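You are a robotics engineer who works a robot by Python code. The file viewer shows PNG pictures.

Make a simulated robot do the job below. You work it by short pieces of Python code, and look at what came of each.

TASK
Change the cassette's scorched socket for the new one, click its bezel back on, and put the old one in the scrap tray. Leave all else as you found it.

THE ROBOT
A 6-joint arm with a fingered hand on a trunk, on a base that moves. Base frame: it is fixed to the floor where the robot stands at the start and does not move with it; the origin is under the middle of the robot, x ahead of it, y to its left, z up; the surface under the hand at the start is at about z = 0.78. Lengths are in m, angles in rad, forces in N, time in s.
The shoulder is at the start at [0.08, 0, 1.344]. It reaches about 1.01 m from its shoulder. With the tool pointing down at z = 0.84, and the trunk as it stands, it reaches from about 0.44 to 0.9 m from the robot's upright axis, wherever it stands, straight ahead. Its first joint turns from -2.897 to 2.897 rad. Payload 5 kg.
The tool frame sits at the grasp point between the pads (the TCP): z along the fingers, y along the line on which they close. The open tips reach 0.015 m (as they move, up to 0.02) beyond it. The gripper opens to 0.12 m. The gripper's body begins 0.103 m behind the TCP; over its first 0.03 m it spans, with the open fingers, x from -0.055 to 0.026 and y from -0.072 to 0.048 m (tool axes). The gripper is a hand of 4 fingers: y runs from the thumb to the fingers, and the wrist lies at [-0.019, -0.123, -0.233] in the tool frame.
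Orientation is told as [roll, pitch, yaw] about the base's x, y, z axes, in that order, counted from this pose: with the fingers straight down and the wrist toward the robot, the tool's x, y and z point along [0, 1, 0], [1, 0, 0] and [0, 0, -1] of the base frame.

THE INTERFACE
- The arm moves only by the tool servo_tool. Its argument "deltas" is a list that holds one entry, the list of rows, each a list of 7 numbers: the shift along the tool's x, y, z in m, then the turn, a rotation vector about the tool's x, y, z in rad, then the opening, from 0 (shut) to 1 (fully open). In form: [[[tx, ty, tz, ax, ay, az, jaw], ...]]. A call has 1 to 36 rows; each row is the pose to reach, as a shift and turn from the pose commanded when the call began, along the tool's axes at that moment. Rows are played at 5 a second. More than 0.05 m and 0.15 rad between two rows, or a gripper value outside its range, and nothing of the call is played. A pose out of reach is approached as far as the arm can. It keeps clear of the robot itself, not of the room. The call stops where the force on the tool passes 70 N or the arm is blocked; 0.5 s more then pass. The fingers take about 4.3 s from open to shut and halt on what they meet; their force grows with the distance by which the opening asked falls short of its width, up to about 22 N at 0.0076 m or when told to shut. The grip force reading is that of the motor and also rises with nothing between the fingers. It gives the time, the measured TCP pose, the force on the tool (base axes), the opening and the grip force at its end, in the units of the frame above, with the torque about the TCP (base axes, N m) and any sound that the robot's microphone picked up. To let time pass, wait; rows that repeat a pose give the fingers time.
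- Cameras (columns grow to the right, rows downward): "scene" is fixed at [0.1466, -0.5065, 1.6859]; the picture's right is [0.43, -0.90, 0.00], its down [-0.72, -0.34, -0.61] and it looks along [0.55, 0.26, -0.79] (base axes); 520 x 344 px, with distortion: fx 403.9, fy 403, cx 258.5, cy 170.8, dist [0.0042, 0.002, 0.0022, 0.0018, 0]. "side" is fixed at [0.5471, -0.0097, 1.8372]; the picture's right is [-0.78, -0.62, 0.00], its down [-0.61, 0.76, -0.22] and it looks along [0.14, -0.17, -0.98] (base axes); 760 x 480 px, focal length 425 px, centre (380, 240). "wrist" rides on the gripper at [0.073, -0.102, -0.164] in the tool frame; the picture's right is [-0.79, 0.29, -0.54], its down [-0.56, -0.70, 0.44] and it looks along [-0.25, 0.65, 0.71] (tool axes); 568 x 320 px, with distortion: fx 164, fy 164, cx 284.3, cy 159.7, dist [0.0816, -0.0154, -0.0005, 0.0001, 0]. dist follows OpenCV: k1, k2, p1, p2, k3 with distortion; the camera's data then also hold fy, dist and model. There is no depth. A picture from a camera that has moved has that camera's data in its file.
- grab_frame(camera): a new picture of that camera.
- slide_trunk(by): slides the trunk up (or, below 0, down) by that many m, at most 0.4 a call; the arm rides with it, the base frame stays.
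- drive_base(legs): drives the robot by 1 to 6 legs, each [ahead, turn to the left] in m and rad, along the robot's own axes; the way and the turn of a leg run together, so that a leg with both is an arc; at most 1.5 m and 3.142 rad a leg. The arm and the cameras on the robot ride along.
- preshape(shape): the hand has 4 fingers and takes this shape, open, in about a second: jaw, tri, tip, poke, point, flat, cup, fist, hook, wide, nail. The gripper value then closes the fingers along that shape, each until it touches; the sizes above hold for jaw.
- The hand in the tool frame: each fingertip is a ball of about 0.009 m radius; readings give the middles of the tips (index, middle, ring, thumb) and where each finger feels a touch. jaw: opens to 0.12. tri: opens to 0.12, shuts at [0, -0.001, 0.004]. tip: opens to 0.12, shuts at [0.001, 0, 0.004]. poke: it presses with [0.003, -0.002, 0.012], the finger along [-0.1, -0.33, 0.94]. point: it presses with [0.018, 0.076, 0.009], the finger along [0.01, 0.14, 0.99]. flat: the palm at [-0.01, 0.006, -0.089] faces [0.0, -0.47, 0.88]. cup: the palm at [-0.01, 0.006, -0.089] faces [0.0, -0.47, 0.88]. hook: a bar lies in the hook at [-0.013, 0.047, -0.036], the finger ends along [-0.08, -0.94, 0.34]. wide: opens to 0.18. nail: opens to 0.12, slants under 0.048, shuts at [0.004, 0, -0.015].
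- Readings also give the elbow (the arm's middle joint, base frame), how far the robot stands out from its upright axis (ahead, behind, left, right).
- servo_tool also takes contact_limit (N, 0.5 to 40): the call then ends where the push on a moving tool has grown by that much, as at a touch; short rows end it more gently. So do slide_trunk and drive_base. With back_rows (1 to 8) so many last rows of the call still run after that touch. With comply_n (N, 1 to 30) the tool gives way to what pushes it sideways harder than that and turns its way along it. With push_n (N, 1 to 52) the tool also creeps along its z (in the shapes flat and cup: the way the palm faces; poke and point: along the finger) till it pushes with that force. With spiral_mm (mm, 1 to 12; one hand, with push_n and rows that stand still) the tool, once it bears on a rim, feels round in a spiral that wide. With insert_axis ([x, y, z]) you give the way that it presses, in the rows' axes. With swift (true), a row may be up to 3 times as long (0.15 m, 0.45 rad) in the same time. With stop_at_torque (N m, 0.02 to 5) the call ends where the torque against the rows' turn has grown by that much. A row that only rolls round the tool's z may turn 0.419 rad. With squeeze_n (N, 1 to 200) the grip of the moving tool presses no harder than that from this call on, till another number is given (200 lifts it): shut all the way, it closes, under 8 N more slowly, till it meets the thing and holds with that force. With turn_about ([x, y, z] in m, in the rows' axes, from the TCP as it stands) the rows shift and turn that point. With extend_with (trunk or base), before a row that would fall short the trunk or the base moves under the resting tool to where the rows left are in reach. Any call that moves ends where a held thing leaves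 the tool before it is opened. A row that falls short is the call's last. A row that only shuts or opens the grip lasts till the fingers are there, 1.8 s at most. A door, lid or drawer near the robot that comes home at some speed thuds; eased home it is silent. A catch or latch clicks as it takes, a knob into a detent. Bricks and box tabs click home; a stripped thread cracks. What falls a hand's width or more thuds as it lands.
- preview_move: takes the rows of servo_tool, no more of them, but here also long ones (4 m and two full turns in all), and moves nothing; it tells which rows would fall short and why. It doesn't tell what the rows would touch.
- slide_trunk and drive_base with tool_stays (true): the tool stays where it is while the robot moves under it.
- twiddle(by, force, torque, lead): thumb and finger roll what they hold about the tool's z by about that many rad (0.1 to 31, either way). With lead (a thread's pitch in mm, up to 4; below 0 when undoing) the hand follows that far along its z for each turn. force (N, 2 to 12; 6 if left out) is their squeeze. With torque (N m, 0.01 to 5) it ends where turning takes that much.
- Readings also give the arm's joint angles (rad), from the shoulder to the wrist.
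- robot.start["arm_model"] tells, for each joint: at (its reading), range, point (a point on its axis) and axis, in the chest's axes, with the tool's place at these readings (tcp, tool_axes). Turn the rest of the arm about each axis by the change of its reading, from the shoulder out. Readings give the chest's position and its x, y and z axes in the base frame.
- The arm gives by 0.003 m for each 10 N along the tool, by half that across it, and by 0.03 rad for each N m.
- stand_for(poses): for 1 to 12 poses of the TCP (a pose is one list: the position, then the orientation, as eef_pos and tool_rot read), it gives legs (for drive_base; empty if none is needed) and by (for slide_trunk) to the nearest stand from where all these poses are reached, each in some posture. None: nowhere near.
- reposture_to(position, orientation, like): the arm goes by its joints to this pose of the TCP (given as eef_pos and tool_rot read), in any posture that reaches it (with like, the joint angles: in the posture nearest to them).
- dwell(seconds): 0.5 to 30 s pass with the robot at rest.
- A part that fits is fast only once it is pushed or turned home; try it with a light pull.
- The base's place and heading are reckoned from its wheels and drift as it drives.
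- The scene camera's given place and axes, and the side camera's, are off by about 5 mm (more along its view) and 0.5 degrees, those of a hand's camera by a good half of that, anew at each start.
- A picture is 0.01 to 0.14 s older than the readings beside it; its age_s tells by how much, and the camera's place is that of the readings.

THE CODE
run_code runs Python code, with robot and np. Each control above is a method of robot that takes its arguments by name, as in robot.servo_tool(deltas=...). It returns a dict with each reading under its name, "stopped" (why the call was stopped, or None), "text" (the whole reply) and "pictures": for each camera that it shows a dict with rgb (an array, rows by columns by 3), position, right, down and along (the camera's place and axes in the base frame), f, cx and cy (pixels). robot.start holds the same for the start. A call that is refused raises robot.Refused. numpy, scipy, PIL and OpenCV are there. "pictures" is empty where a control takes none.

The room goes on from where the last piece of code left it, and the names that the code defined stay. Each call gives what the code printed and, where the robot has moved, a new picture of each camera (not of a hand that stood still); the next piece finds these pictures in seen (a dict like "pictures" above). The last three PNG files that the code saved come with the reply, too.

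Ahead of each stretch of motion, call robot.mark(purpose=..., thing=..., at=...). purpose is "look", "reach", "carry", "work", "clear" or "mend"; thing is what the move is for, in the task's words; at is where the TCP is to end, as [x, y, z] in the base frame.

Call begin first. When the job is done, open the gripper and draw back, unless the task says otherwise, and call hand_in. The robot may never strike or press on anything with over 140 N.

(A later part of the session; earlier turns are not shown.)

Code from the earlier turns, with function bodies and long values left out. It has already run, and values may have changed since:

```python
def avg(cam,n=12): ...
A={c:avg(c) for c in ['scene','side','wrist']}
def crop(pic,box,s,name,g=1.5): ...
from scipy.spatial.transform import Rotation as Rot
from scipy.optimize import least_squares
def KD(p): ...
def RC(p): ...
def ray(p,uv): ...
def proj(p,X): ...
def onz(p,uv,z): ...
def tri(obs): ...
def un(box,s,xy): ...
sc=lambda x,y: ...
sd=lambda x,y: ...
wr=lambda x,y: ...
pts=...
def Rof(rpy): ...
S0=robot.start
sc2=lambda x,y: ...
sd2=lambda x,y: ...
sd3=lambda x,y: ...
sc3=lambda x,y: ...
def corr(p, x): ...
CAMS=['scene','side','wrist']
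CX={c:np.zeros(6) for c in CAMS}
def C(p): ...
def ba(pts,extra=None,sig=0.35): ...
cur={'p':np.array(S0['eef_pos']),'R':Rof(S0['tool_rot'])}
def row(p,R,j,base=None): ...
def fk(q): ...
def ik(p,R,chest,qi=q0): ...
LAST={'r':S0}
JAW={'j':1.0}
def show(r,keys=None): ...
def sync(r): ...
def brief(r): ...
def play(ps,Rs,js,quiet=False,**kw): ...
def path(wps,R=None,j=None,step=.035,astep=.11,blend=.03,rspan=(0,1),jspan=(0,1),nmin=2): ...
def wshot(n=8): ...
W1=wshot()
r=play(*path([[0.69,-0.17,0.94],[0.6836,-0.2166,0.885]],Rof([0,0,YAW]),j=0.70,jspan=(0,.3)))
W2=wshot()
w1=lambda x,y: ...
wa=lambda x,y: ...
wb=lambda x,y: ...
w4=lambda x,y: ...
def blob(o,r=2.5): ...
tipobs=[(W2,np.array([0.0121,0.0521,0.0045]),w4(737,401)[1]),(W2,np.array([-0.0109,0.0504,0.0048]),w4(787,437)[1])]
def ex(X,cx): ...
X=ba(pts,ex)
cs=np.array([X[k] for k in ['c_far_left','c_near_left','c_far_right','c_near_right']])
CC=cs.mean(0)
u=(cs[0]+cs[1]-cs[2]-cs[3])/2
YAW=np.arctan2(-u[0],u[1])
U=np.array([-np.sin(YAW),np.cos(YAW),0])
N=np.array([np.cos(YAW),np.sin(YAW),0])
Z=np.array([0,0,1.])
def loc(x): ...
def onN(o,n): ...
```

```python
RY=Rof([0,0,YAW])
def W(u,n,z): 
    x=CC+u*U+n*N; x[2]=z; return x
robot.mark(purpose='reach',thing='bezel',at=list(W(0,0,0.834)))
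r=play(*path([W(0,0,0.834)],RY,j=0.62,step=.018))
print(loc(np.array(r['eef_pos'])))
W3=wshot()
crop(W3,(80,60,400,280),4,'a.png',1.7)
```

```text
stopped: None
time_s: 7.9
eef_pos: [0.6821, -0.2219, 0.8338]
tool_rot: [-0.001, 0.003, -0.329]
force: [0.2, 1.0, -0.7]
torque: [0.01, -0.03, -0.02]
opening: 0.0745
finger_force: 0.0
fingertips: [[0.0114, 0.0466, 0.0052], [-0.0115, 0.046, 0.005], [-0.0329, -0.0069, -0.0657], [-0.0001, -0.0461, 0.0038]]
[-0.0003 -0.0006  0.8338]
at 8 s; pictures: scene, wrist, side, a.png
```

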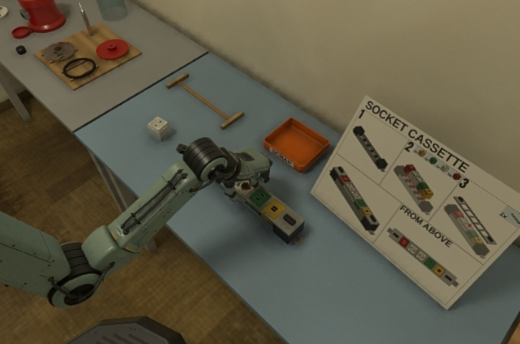

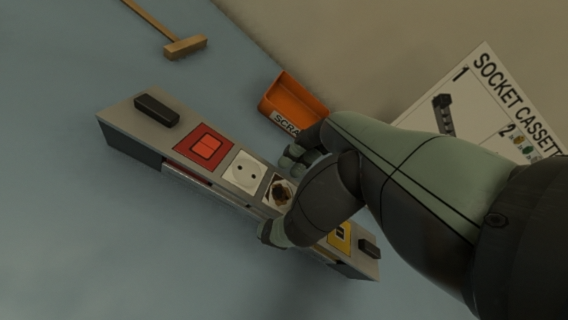

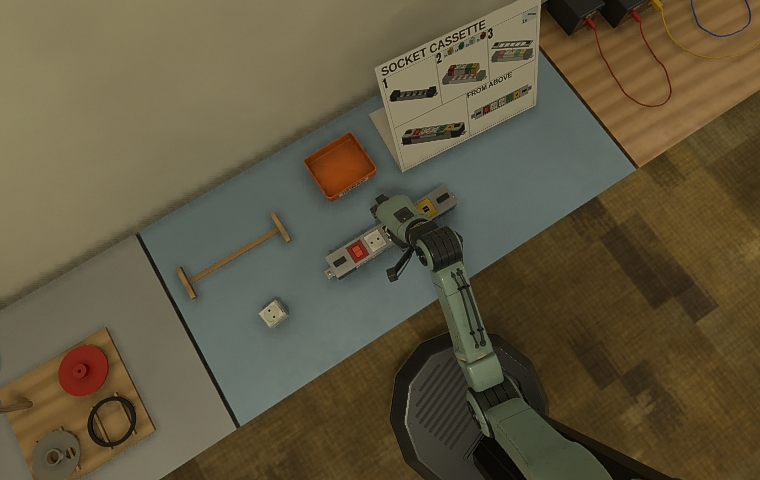

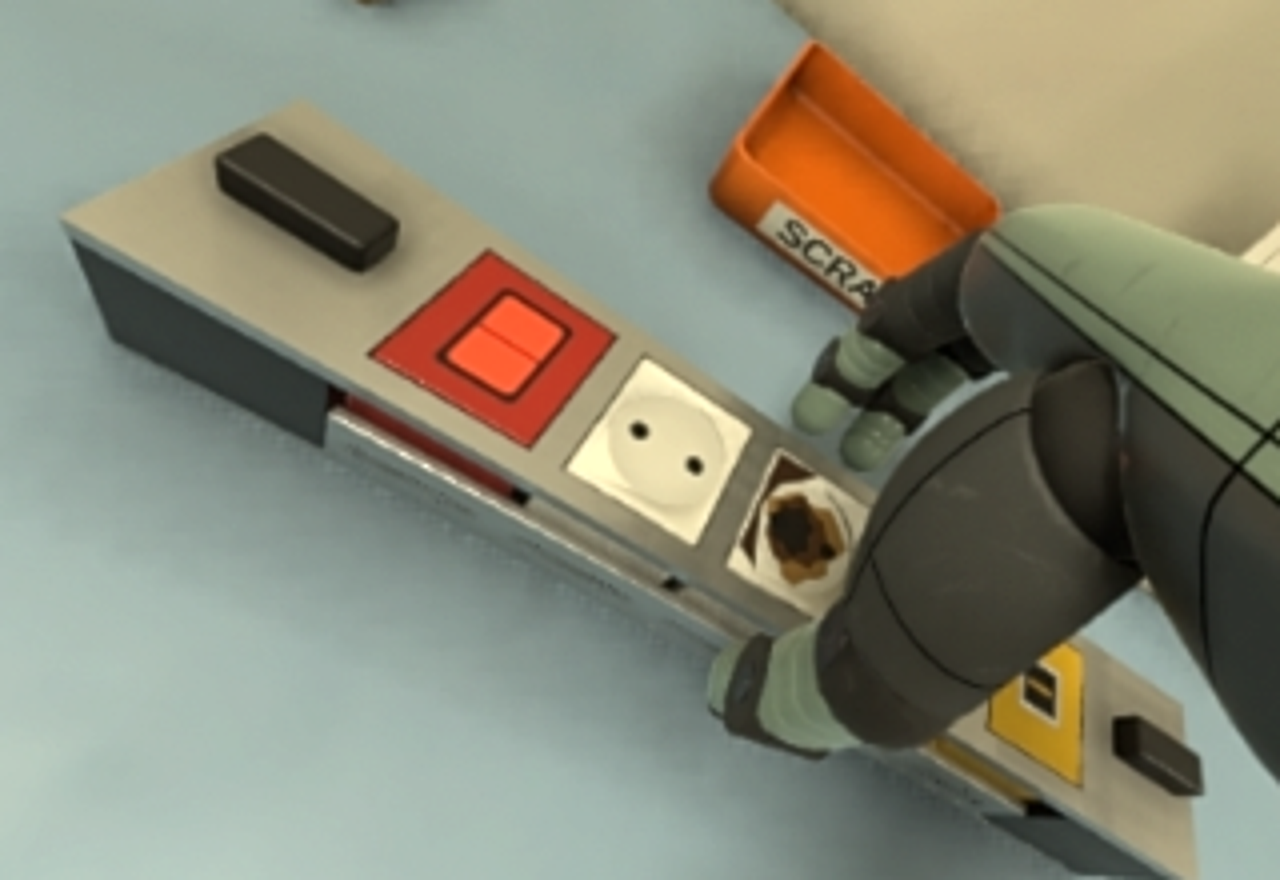

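```python
w3=lambda x,y:(W3,un((80,60),4,(x,y)))
add={'c_far_left':w3(301,98),'c_near_left':w3(60,215),'c_far_right':w3(1184,706),'red':w3(504,343),'h1':blob(w3(640,430),4),'h2':blob(w3(695,466),4),'red_fl':w3(489,248),'red_fr':w3(618,336),'red_nr':w3(530,449),'red_nl':w3(366,355),'t_nl':w3(738,146),'t_fl':w3(814,43),'t_fr':w3(1000,205),'tabL':w3(307,192)}
for k,o in add.items():
    print(k,proj(C(W3),X[k])[0]-o[1]); pts[k].append(o)
X=ba(pts,ex)
for k in ['c_far_left','c_near_left','c_far_right','c_near_right','red','h1','h2','n1','n2','tabL','rRn','rLf']: print(k,loc(X[k]),[float(a) for a in tri([(C(p),uv) for p,uv in pts[k]])[1]])
for name,o in dict(top=w3(60,215),under=w3(69,236),bot=w3(112,340),chtop=w3(331,409),blkbot=w3(323,446),under2=w3(331,385)).items(): print(name,onN(o,-.029))
```

```text
c_far_left [-0.2572 -2.3647]
c_near_left [-1.4042 -1.7774]
c_far_right [-0.5094 -1.1311]
red [ 0.2313 -1.7411]
h1 [-0.457  -1.5547]
h2 [-0.2975 -1.5294]
red_fl [-0.1734 -1.1457]
red_fr [-0.5822 -1.556 ]
red_nr [-0.7678 -1.9238]
red_nl [-0.3904 -2.2923]
t_nl [ 0.2337 -1.1019]
t_fl [-0.0019 -0.5483]
t_fr [-1.2862 -1.0299]
tabL [-0.0919 -2.0679]
scene [ 0.0045 -0.0023  0.0035  0.0021 -0.0094 -0.0043]
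side [-0.0004 -0.0031 -0.0051 -0.0008  0.0035  0.0011]
wrist [ 0.0006  0.0002  0.0109  0.0061 -0.0055  0.002 ]
cost 76.75582443376257 226
c_far_left [0.171  0.0372 0.8255] [0.7, 1.0, 0.9, 0.9]
c_near_left [ 0.1708 -0.0217  0.8253] [1.1, 0.8, 1.0, 0.6]
c_far_right [-0.1794  0.0357  0.8257] [0.5, 0.5, 0.9, 0.9]
c_near_right [-0.178  -0.0228  0.8252] [0.8, 0.9, 1.2]
red [0.0969 0.0073 0.8255] [0.1, 0.4, 0.4, 0.8, 0.7]
h1 [0.0556 0.007  0.8246] [0.1, 0.2, 0.1, 0.6, 0.7]
h2 [0.0369 0.007  0.8249] [0.4, 0.5, 0.3, 0.5, 0.8]
n1 [ 0.3467 -0.0188  0.8184] [0.4, 0.6, 0.6]
n2 [ 0.3492 -0.0001  0.8187] [0.3, 0.5, 0.5]
tabL [0.1474 0.0081 0.834 ] [0.6, 0.4, 1.1, 0.3]
rRn [0.2288 0.1339 0.7867] [1.1, 1.0, 0.7]
rLf [0.4984 0.2232 0.7866] [0.2, 0.5, 0.4]
top [ 0.1603 -0.029   0.8418]
under [ 0.1602 -0.029   0.8358]
bot [ 0.16   -0.029   0.7979]
chtop [ 0.1134 -0.029   0.8223]
blkbot [ 0.1146 -0.029   0.7996]
under2 [ 0.1138 -0.029   0.8337]
at 8 s; pictures: none, as the robot has not moved
```

```python
for p in [A['wrist'],W1,W2,W3,seen['wrist']]:
    tp=p.get('tp',W3['tp']);tR=p.get('tR',W3['tR'])
    print(p['position'],tR.T@(p['position']-tp),Rot.from_matrix((RC(p)@tR)@(RC(A['wrist'])@A['wrist']['tR']).T).as_rotvec(),p['age_s'])
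print(LAST['r']['text'])
f=robot.grab_frame(camera='wrist');print(f.keys())
```

```text
[0.6108 0.1207 1.1166] [ 0.0725 -0.1025 -0.1647] [-0.  0.  0.] 0.107
[0.6083 0.1189 1.1158] [ 0.0708 -0.1022 -0.1643] [-0.0012 -0.0001 -0.001 ] 0.097
[ 0.6109 -0.1133  1.0503] [ 0.0731 -0.101  -0.1634] [-0.003  -0.0005 -0.0046] 0.104
[ 0.6097 -0.1213  0.9984] [ 0.0716 -0.1015 -0.1644] [-0.0028 -0.0006 -0.0038] 0.107
[ 0.6097 -0.1213  0.9984] [ 0.0716 -0.1015 -0.1644] [-0.0028 -0.0006 -0.0038] 0.107
time_s: 7.9
eef_pos: [0.6821, -0.2219, 0.8338]
tool_rot: [-0.001, 0.003, -0.329]
force: [0.2, 1.0, -0.7]
torque: [0.01, -0.03, -0.02]
opening: 0.0745
finger_force: 0.0
shape: tri
fingertips: [[0.0114, 0.0466, 0.0052], [-0.0115, 0.046, 0.005], [-0.0329, -0.0069, -0.0657], [-0.0001, -0.0461, 0.0038]]
joint angles: [0.504, 0.14, 0.0, 1.906, 0.106, -1.41, -0.159]
elbow: [0.2805, -0.0429, 0.9486]
joints allow a turn about the tool's z of: [1.571, -1.571]
trunk travel left (down, up): [-0.624, 0.216]
robot x, y, heading: [0.1158, -0.0002, 0.001]
stands out: [0.645, 0.296, 0.338, 0.338]
chest position: [0.1177, 0.0, 1.3452]
chest axes: [[1.0, -0.0012, 0.0], [0.0012, 1.0, 0.0001], [0.0, -0.0001, 1.0]]
dict_keys(['stopped', 'text', 'taken', 'pictures'])
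at 8 s; pictures: none, as the robot has not moved
```

```python
PX={}
def C(p):
    q=corr(p,CX[p['cam']])
    return corr(q,PX[id(p)]) if id(p) in PX else q
def ba(pts,extra=None,sig=0.35):
    names=list(pts); X0=np.array([tri([(C(p),uv) for p,uv in pts[n]])[0] for n in names])
    G={}
    for i,n in enumerate(names):
        for p,uv in pts[n]: g=G.setdefault(id(p),[p,[],[]]);g[1].append(i);g[2].append(uv)
    ws=[k for k in G if G[k][0]['cam']=='wrist'];nb=18+6*len(ws)
    def f(v):
        cx={c:v[6*i:6*i+6] for i,c in enumerate(CAMS)}; X=v[nb:].reshape(-1,3); r=[]
        for k,(p,I,uv) in G.items():
            q=corr(p,cx[p['cam']])
            if k in ws: i=18+6*ws.index(k);q=corr(q,v[i:i+6]);r.append(v[i:i+6]/np.array([.0008]*3+[.002]*3))
            r.append(((proj(q,X[I])-np.array(uv))/sig).ravel())
        for c in CAMS:
            k=.55 if c=='wrist' else 1
            r.append(cx[c]/(k*np.array([.003,.003,.006,.006,.006,.006])))
        if extra: r.append(extra(dict(zip(names,X)),cx))
        return np.concatenate(r)
    s=least_squares(f,np.r_[np.zeros(nb),X0.ravel()],x_scale=.01,loss='soft_l1',f_scale=3)
    for i,c in enumerate(CAMS): CX[c]=s.x[6*i:6*i+6]; print(c,CX[c])
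    for i,k in enumerate(ws): PX[k]=s.x[18+6*i:24+6*i];print(' pic',PX[k])
    print('cost',s.cost,len(s.fun))
    return dict(zip(names,s.x[nb:].reshape(-1,3)))
WS=[A['wrist'],W1,W2,W3]
TC=dict(W3);TC['position']=np.mean([p['tR'].T@(p['position']-p['tp']) for p in WS],0)*0+np.array([0.0727,-0.1018,-0.1642])
TC['right'],TC['down'],TC['along']=Rot.from_matrix([RC(p)@p['tR'] for p in WS]).mean().as_matrix()
tipobs+=[(W3,np.array([0.0114,0.0466,0.0052]),w3(817,410)[1]),(W3,np.array([-0.0115,0.046,0.005]),w3(864,446)[1])]
def ex(X,cx):
    z=[X[k][2] for k in ['c_far_left','c_near_left','c_far_right','c_near_right','red_fl','red_fr','red_nr','red_nl']]
    z2=[X[k][2] for k in ['rRn','rRf','rLf','rLn']]
    q=corr(TC,cx['wrist'])
    t=[(proj(q,x)[0]-uv)/0.7 for p,x,uv in tipobs]
    return np.r_[(np.array(z)-np.mean(z))/.0005,(np.array(z2)-np.mean(z2))/.001,np.ravel(t)]
X=ba(pts,ex);print(ex(X,CX)[-8:])
for k in ['c_far_left','c_near_left','c_far_right','c_near_right','red','h1','h2','n1','n2','tabL','rRn','rLf','sheet2']: print(k,loc(X[k]),[float(a) for a in tri([(C(p),uv) for p,uv in pts[k]])[1]])
```

```text
scene [ 0.0007 -0.0037  0.0051  0.001  -0.0046 -0.0026]
side [ 0.0017 -0.0015 -0.0068  0.004   0.0038  0.0037]
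wrist [-0.0001  0.0014  0.0003  0.0015 -0.0047  0.0024]
 pic [ 0.0001  0.0008 -0.0002  0.0005 -0.0015  0.0012]
 pic [ 0.     -0.0005 -0.     -0.0007  0.0002 -0.0003]
 pic [-0.0002 -0.      0.0003  0.0005 -0.0001 -0.0001]
cost 42.79652305754587 248
[ 0.7435 -0.9084 -0.1256  0.088  -0.674   0.4462  0.2459  0.466 ]
c_far_left [0.1731 0.028  0.8349] [0.7, 1.0, 0.5, 0.5]
c_near_left [ 0.1725 -0.0303  0.8348] [0.9, 0.8, 0.2, 1.0]
c_far_right [-0.1737  0.0277  0.8348] [0.4, 0.4, 0.4, 0.2]
c_near_right [-0.1731 -0.0307  0.8345] [0.7, 0.9, 1.0]
red [ 0.0997 -0.0013  0.8347] [0.2, 0.5, 0.4, 0.1, 0.5]
h1 [ 0.0588 -0.0015  0.8336] [0.3, 0.0, 0.2, 0.1, 0.2]
h2 [ 0.0402 -0.0014  0.8338] [0.5, 0.3, 0.3, 0.2, 0.2]
n1 [ 0.3473 -0.028   0.8279] [0.3, 0.5, 0.6]
n2 [ 0.3498 -0.0094  0.8282] [0.3, 0.3, 0.4]
tabL [ 0.1491 -0.0013  0.8445] [0.5, 0.3, 0.4, 0.4]
rRn [0.2302 0.1234 0.7966] [0.8, 1.0, 0.4]
rLf [0.4981 0.2111 0.797 ] [0.2, 0.7, 0.5]
sheet2 [-0.1147  0.1264  0.7871] [0.6, 0.7, 0.5]
at 8 s; pictures: none, as the robot has not moved
```

```python
def grip(j,n=1,**kw): return play([cur['p']]*n,[cur['R']]*n,[j]*n,**kw)
r=grip(0.0,1,squeeze_n=20)
W4=wshot()
crop(W4,(80,60,400,290),4,'a.png',1.7)
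```

```text
stopped: None
time_s: 9.6
eef_pos: [0.6823, -0.222, 0.8337]
tool_rot: [-0.003, 0.003, -0.329]
force: [0.3, -1.1, -0.8]
mean force: [0.28, -0.2, 0.1]
torque: [0.01, -0.01, -0.02]
opening: 0.0523
finger_force: 19.8
fingertips: [[0.0106, 0.036, 0.0045], [-0.0114, 0.0357, 0.0056], [-0.0333, -0.0084, -0.0705], [-0.0004, -0.0373, 0.0025]]
touch: [[0.0112, 0.0291, 0.0045], [-0.0113, 0.029, 0.0047], -, [-0.0007, -0.0304, 0.0034]]
at 10 s; pictures: scene, wrist, side, a.png
```

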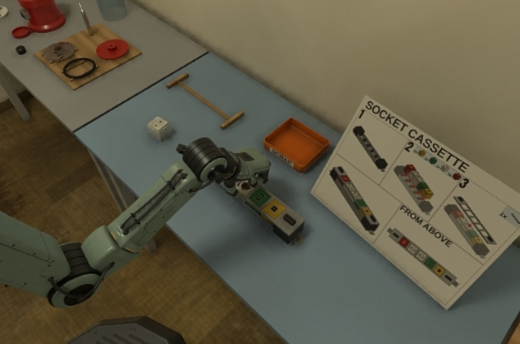

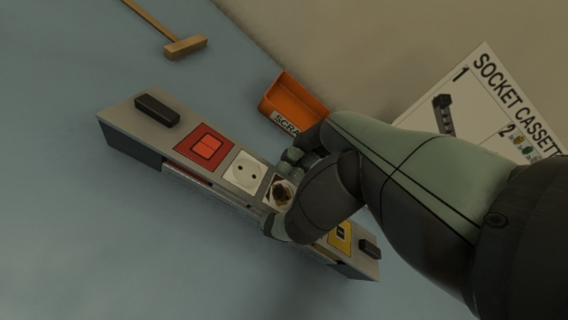

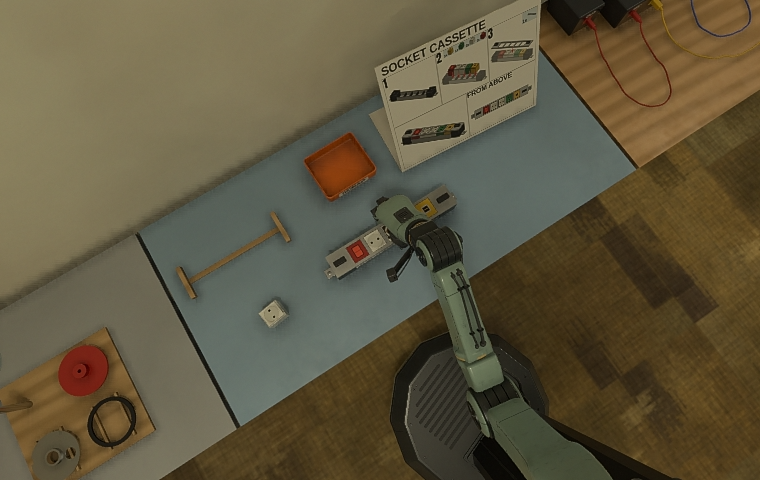

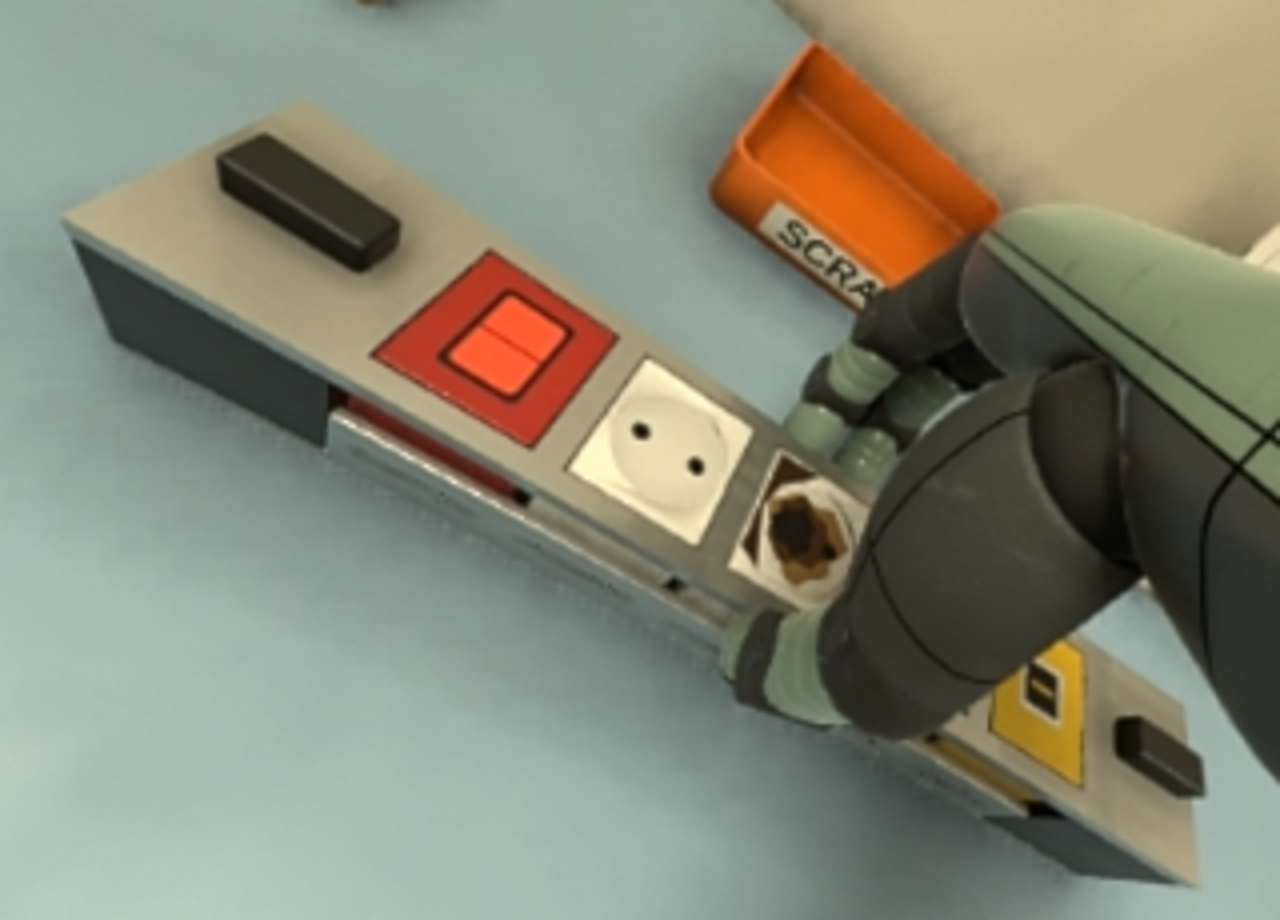

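```python
GB={'p':cur['p'].copy(),'R':cur['R'].copy()}
robot.mark(purpose='work',thing='bezel',at=list(W(0,0,0.859)))
zs=[.002,.004,.006,.008,.010,.0125,.015,.018,.021,.025]
r=play([GB['p']+Z*z for z in zs],[RY]*len(zs),[0]*len(zs),contact_limit=30)
W5=wshot()
crop(W5,(80,60,400,290),4,'a.png',1.7)
```

```text
stopped: None
time_s: 11.9
eef_pos: [0.6822, -0.2225, 0.859]
tool_rot: [-0.001, 0.003, -0.329]
force: [0.1, 0.5, -2.7]
torque: [0.02, 0.01, -0.03]
opening: 0.0513
finger_force: 20.1
fingertips: [[0.0107, 0.0352, 0.0051], [-0.0114, 0.0357, 0.0056], [-0.0335, -0.0062, -0.0769], [-0.0004, -0.0373, 0.0025]]
touch: [[0.0115, 0.029, 0.0051], [-0.0112, 0.0291, 0.0044], -, [-0.0005, -0.03, 0.003]]
heard: pop
at 12 s; pictures: scene, wrist, side, a.png
```

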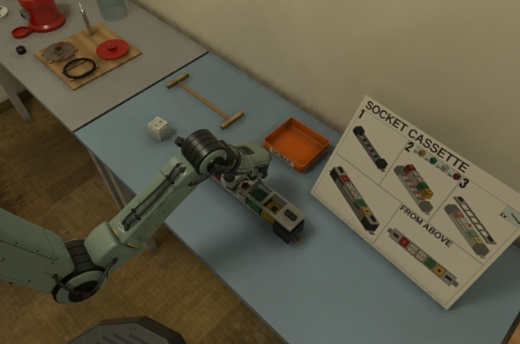

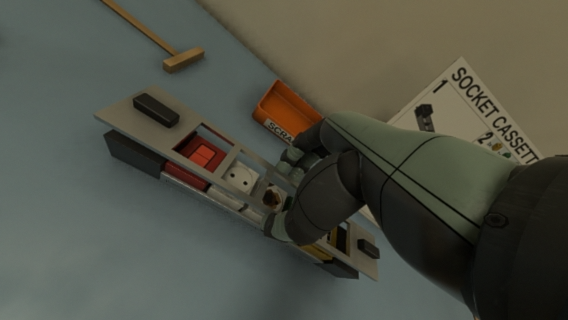

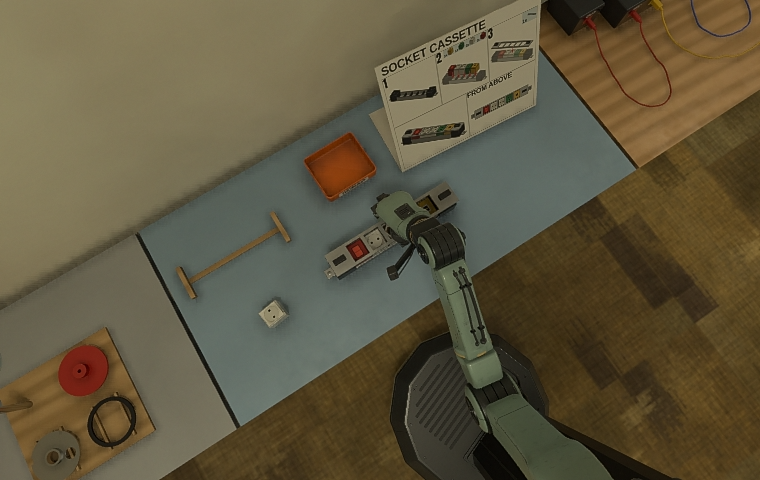

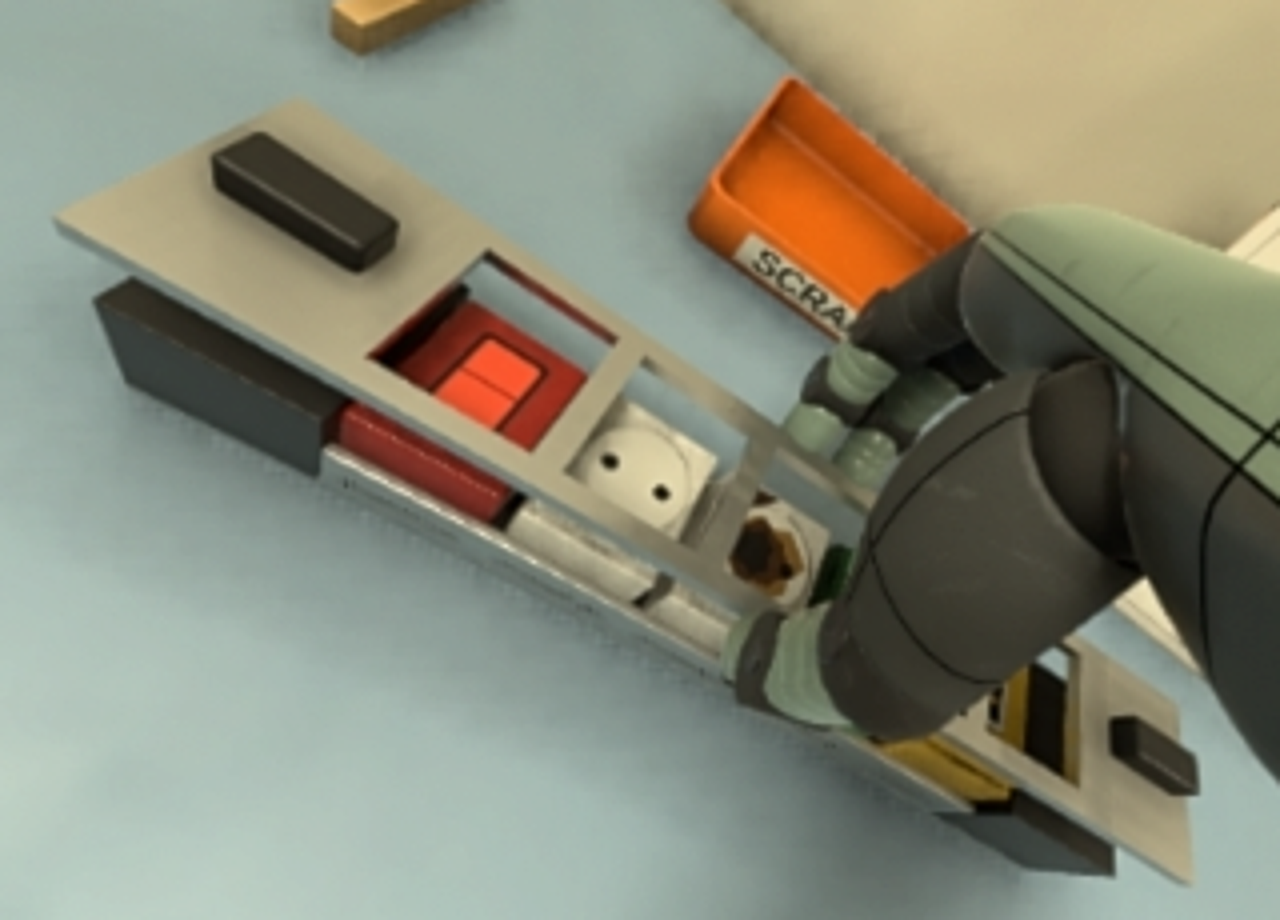

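```python
RC_=np.mean([X[k] for k in ['rRn','rRf','rLf','rLn']],0);print(loc(RC_))
ru,rn,rz=loc(RC_)
robot.mark(purpose='carry',thing='bezel',at=list(W(ru,rn,0.801)))
r=play(*path([W(0.02,0.01,0.885),W(ru-.02,rn-.008,0.865),W(ru,rn,0.815)],RY,step=.035,blend=.05))
print(loc(np.array(r['eef_pos'])))
W6=wshot()
crop(W6,(80,60,400,290),4,'a.png',1.7)
s=avg('side',6);crop(s,(150,190,330,340),7,'b.png')
```

```text
[0.3641 0.1669 0.7966]
stopped: None
time_s: 15.8
eef_pos: [0.9562, 0.0679, 0.8138]
tool_rot: [-0.002, 0.003, -0.332]
force: [-0.3, -0.2, -1.9]
torque: [0.01, 0.02, 0.0]
opening: 0.0513
finger_force: 20.0
fingertips: [[0.0107, 0.0352, 0.0051], [-0.0109, 0.0349, 0.0052], [-0.0334, -0.0053, -0.0776], [0.0009, -0.037, 0.0035]]
touch: [[0.0114, 0.0288, 0.005], [-0.011, 0.0293, 0.0049], -, [0.001, -0.0309, 0.0049]]
[0.363  0.164  0.8138]
at 16 s; pictures: scene, wrist, side, a.png, b.png
```

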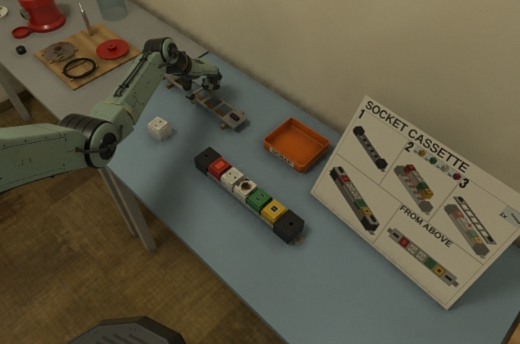

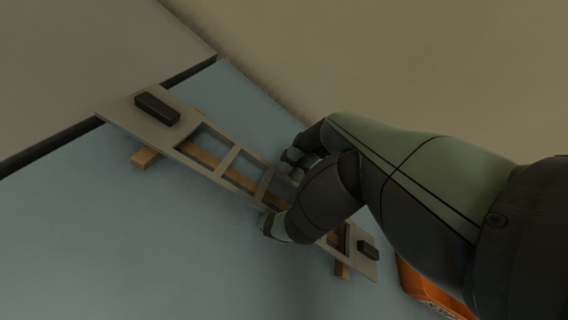

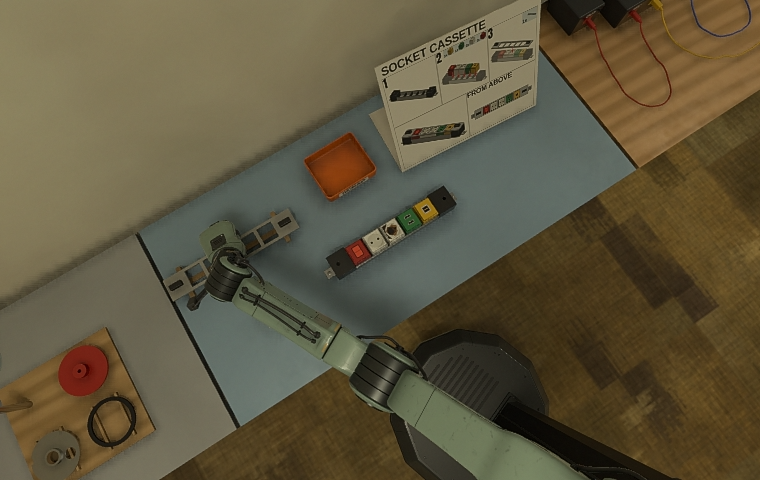

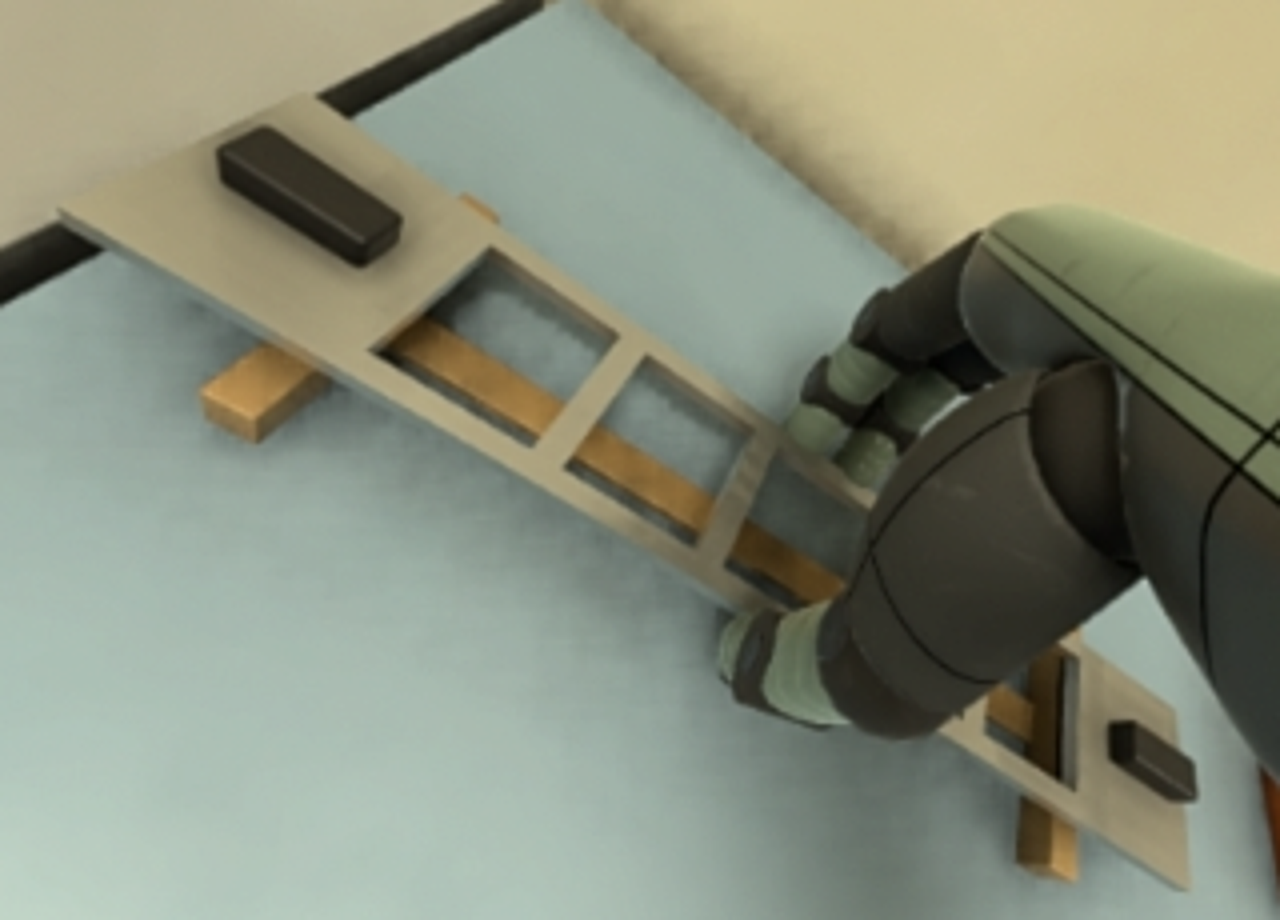

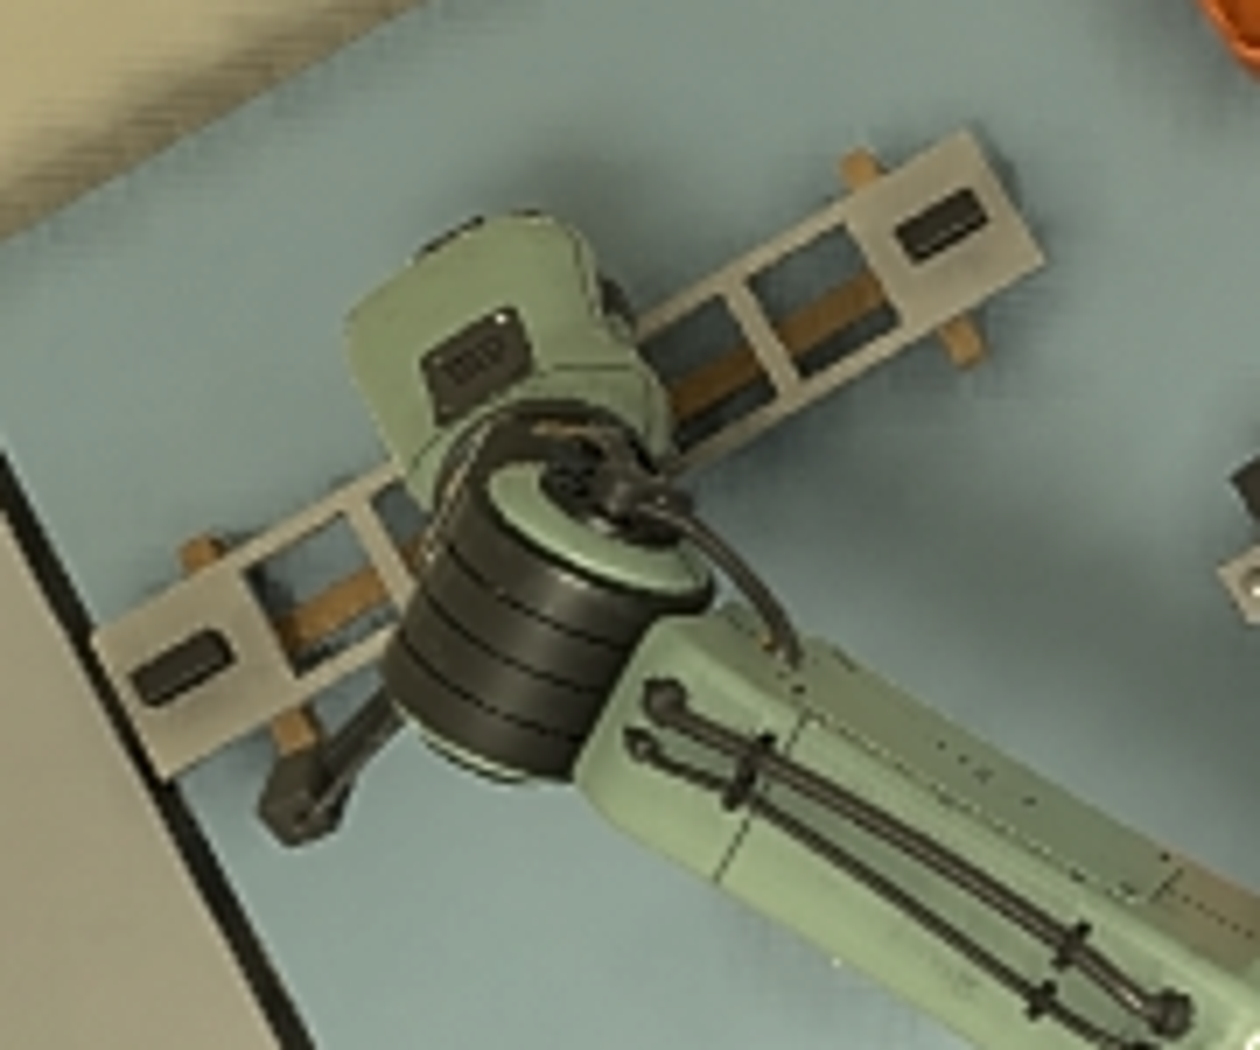

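```python
w6=lambda x,y:(W6,un((80,60),4,(x,y)))
def oz(o,z): return loc(onz(C(o[0]),o[1],z))
for xy in [(200,390),(252,417),(1018,842),(1055,866)]: print('bar',oz(w6(*xy),0.797))
for xy in [(57,209),(306,91),(1189,890),(1176,710)]: print('bez',oz(w6(*xy),0.815))
S2=avg('side',8);S2['cam']='side';C2=avg('scene',8);C2['cam']='scene'
crop(S2,(310,170,470,290),8,'a.png',1.8);crop(C2,(185,135,315,255),9,'b.png',1.7);crop(S2,(250,290,300,335),20,'c.png',1.2)
```

```text
bar [0.5054 0.1237 0.797 ]
bar [0.4949 0.1236 0.797 ]
bar [0.2545 0.1234 0.797 ]
bar [0.2382 0.1229 0.797 ]
bez [0.5386 0.1353 0.815 ]
bez [0.5386 0.1946 0.815 ]
bez [0.1994 0.1316 0.815 ]
bez [0.1981 0.1882 0.815 ]
at 16 s; pictures: a.png, b.png, c.png
```

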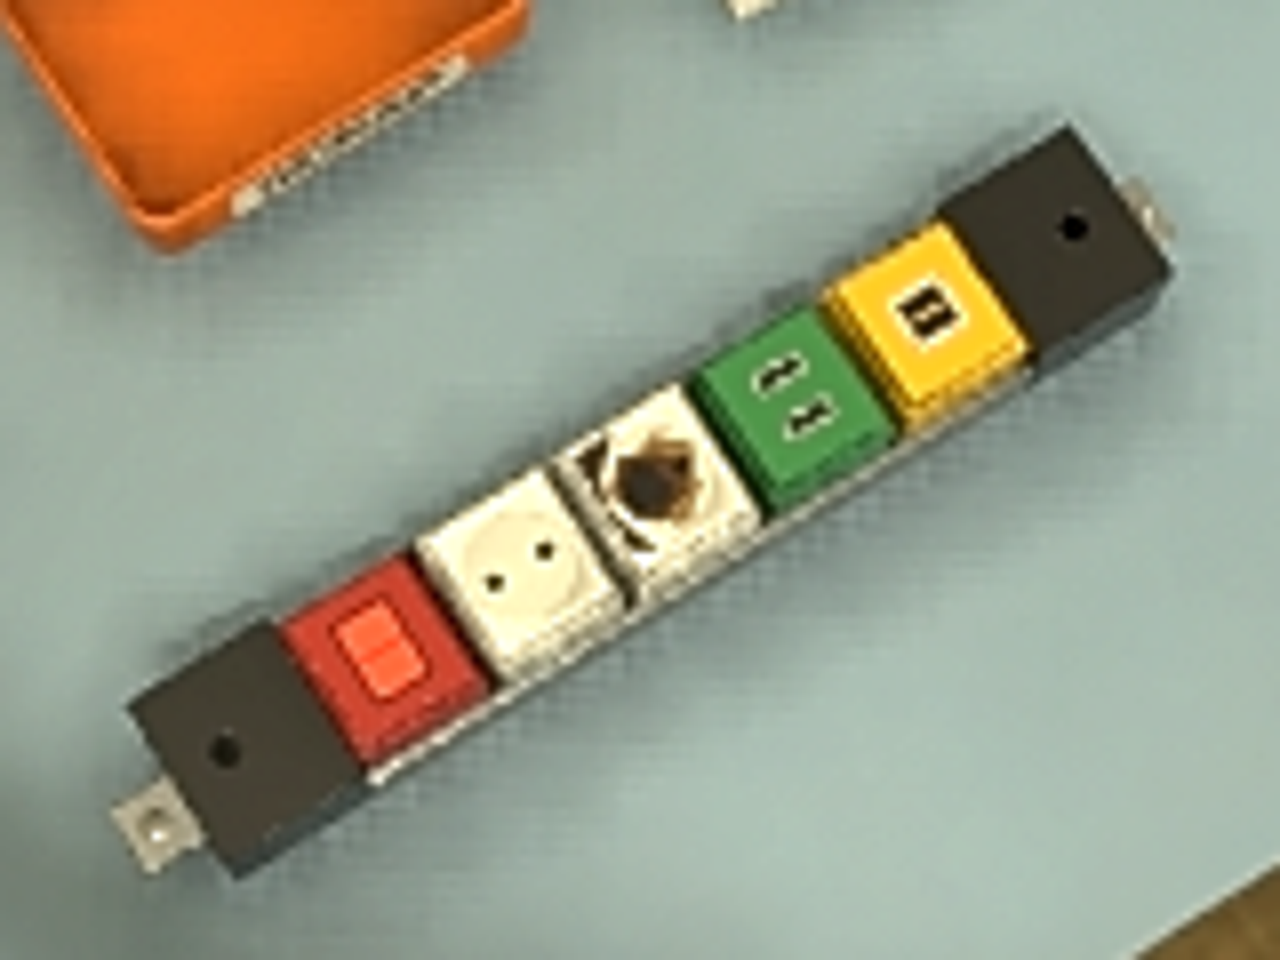

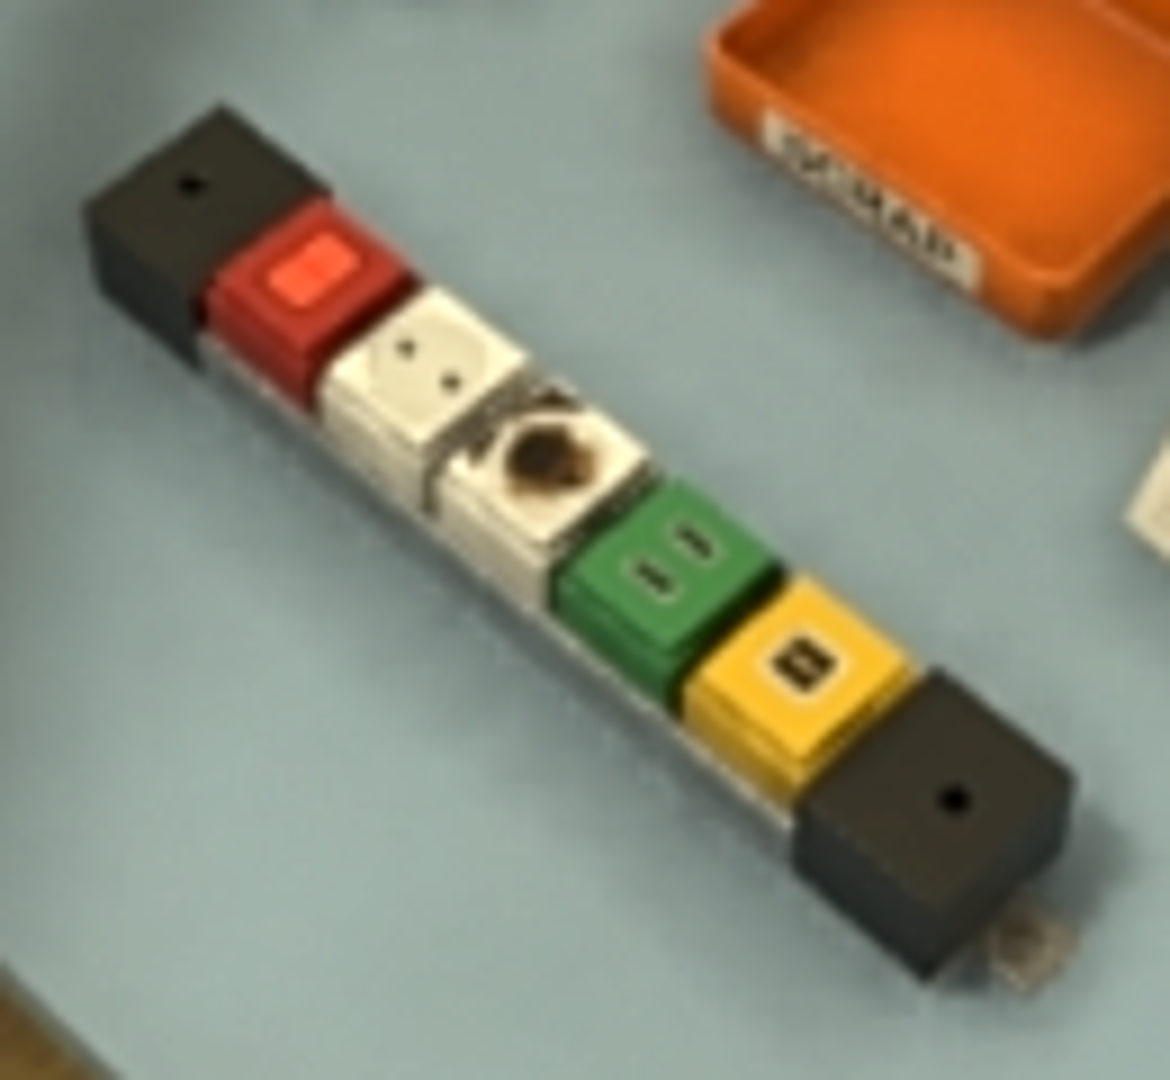

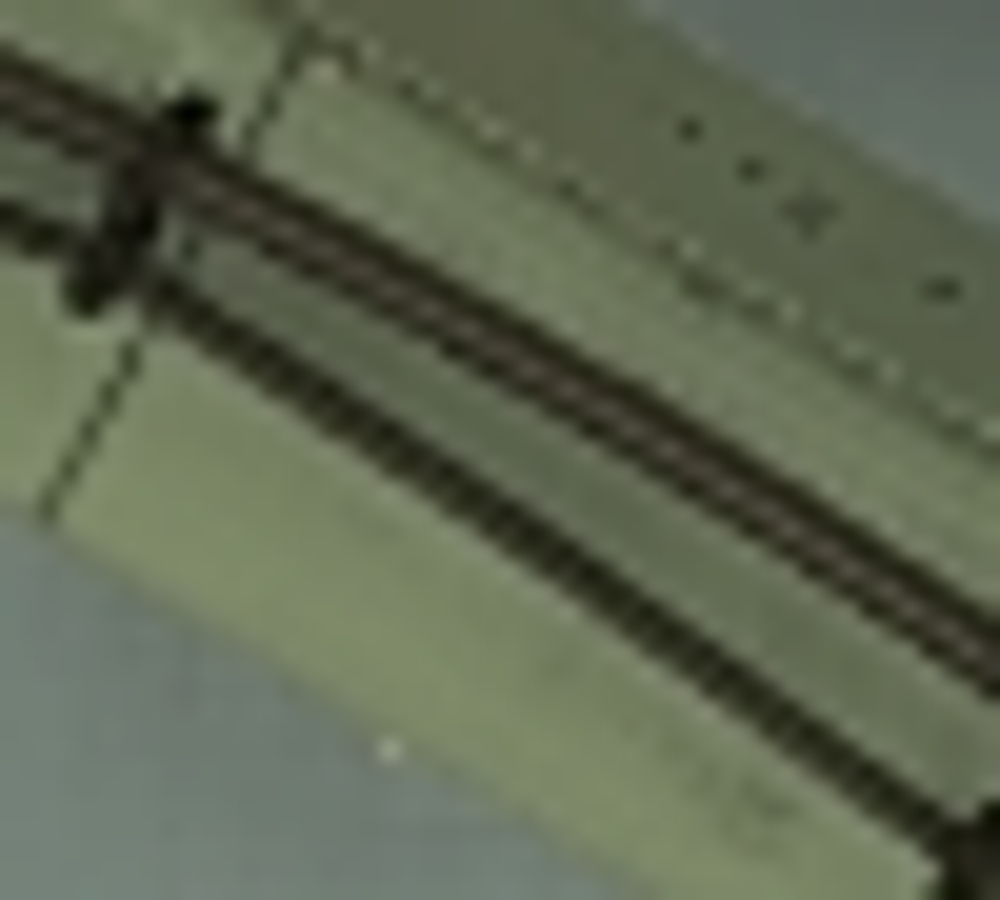

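```python
zs=[.811,.807,.804,.8025,.801,.800,.799,.798,.797]
r=play([W(ru+.001,rn,z) for z in zs],[RY]*len(zs),[0]*len(zs),contact_limit=2.5)
print(loc(np.array(r['eef_pos'])))
W7=wshot()
crop(W7,(80,60,400,290),4,'a.png',1.7)
```

```text
stopped: stopped in row 6: the force on the tool changed by as much as was asked; the commanded pose now lies on the row's line, as far along as the tool got
time_s: 17.4
eef_pos: [0.957, 0.0683, 0.8044]
tool_rot: [-0.002, 0.001, -0.332]
force: [0.6, -0.4, -1.4]
torque: [0.0, -0.03, 0.01]
opening: 0.0511
finger_force: 20.1
fingertips: [[0.0107, 0.0352, 0.0051], [-0.0109, 0.0349, 0.0052], [-0.0334, -0.0053, -0.0776], [0.0007, -0.037, 0.0025]]
touch: [[0.0107, 0.0288, 0.0054], [-0.0113, 0.0292, 0.0046], -, [-0.0001, -0.0295, 0.0025]]
stopped in row 6: the force on the tool changed by as much as was asked; the commanded pose now lies on the row's line, as far along as the tool got
[0.3637 0.1647 0.8044]
at 17 s; pictures: scene, wrist, side, a.png
```

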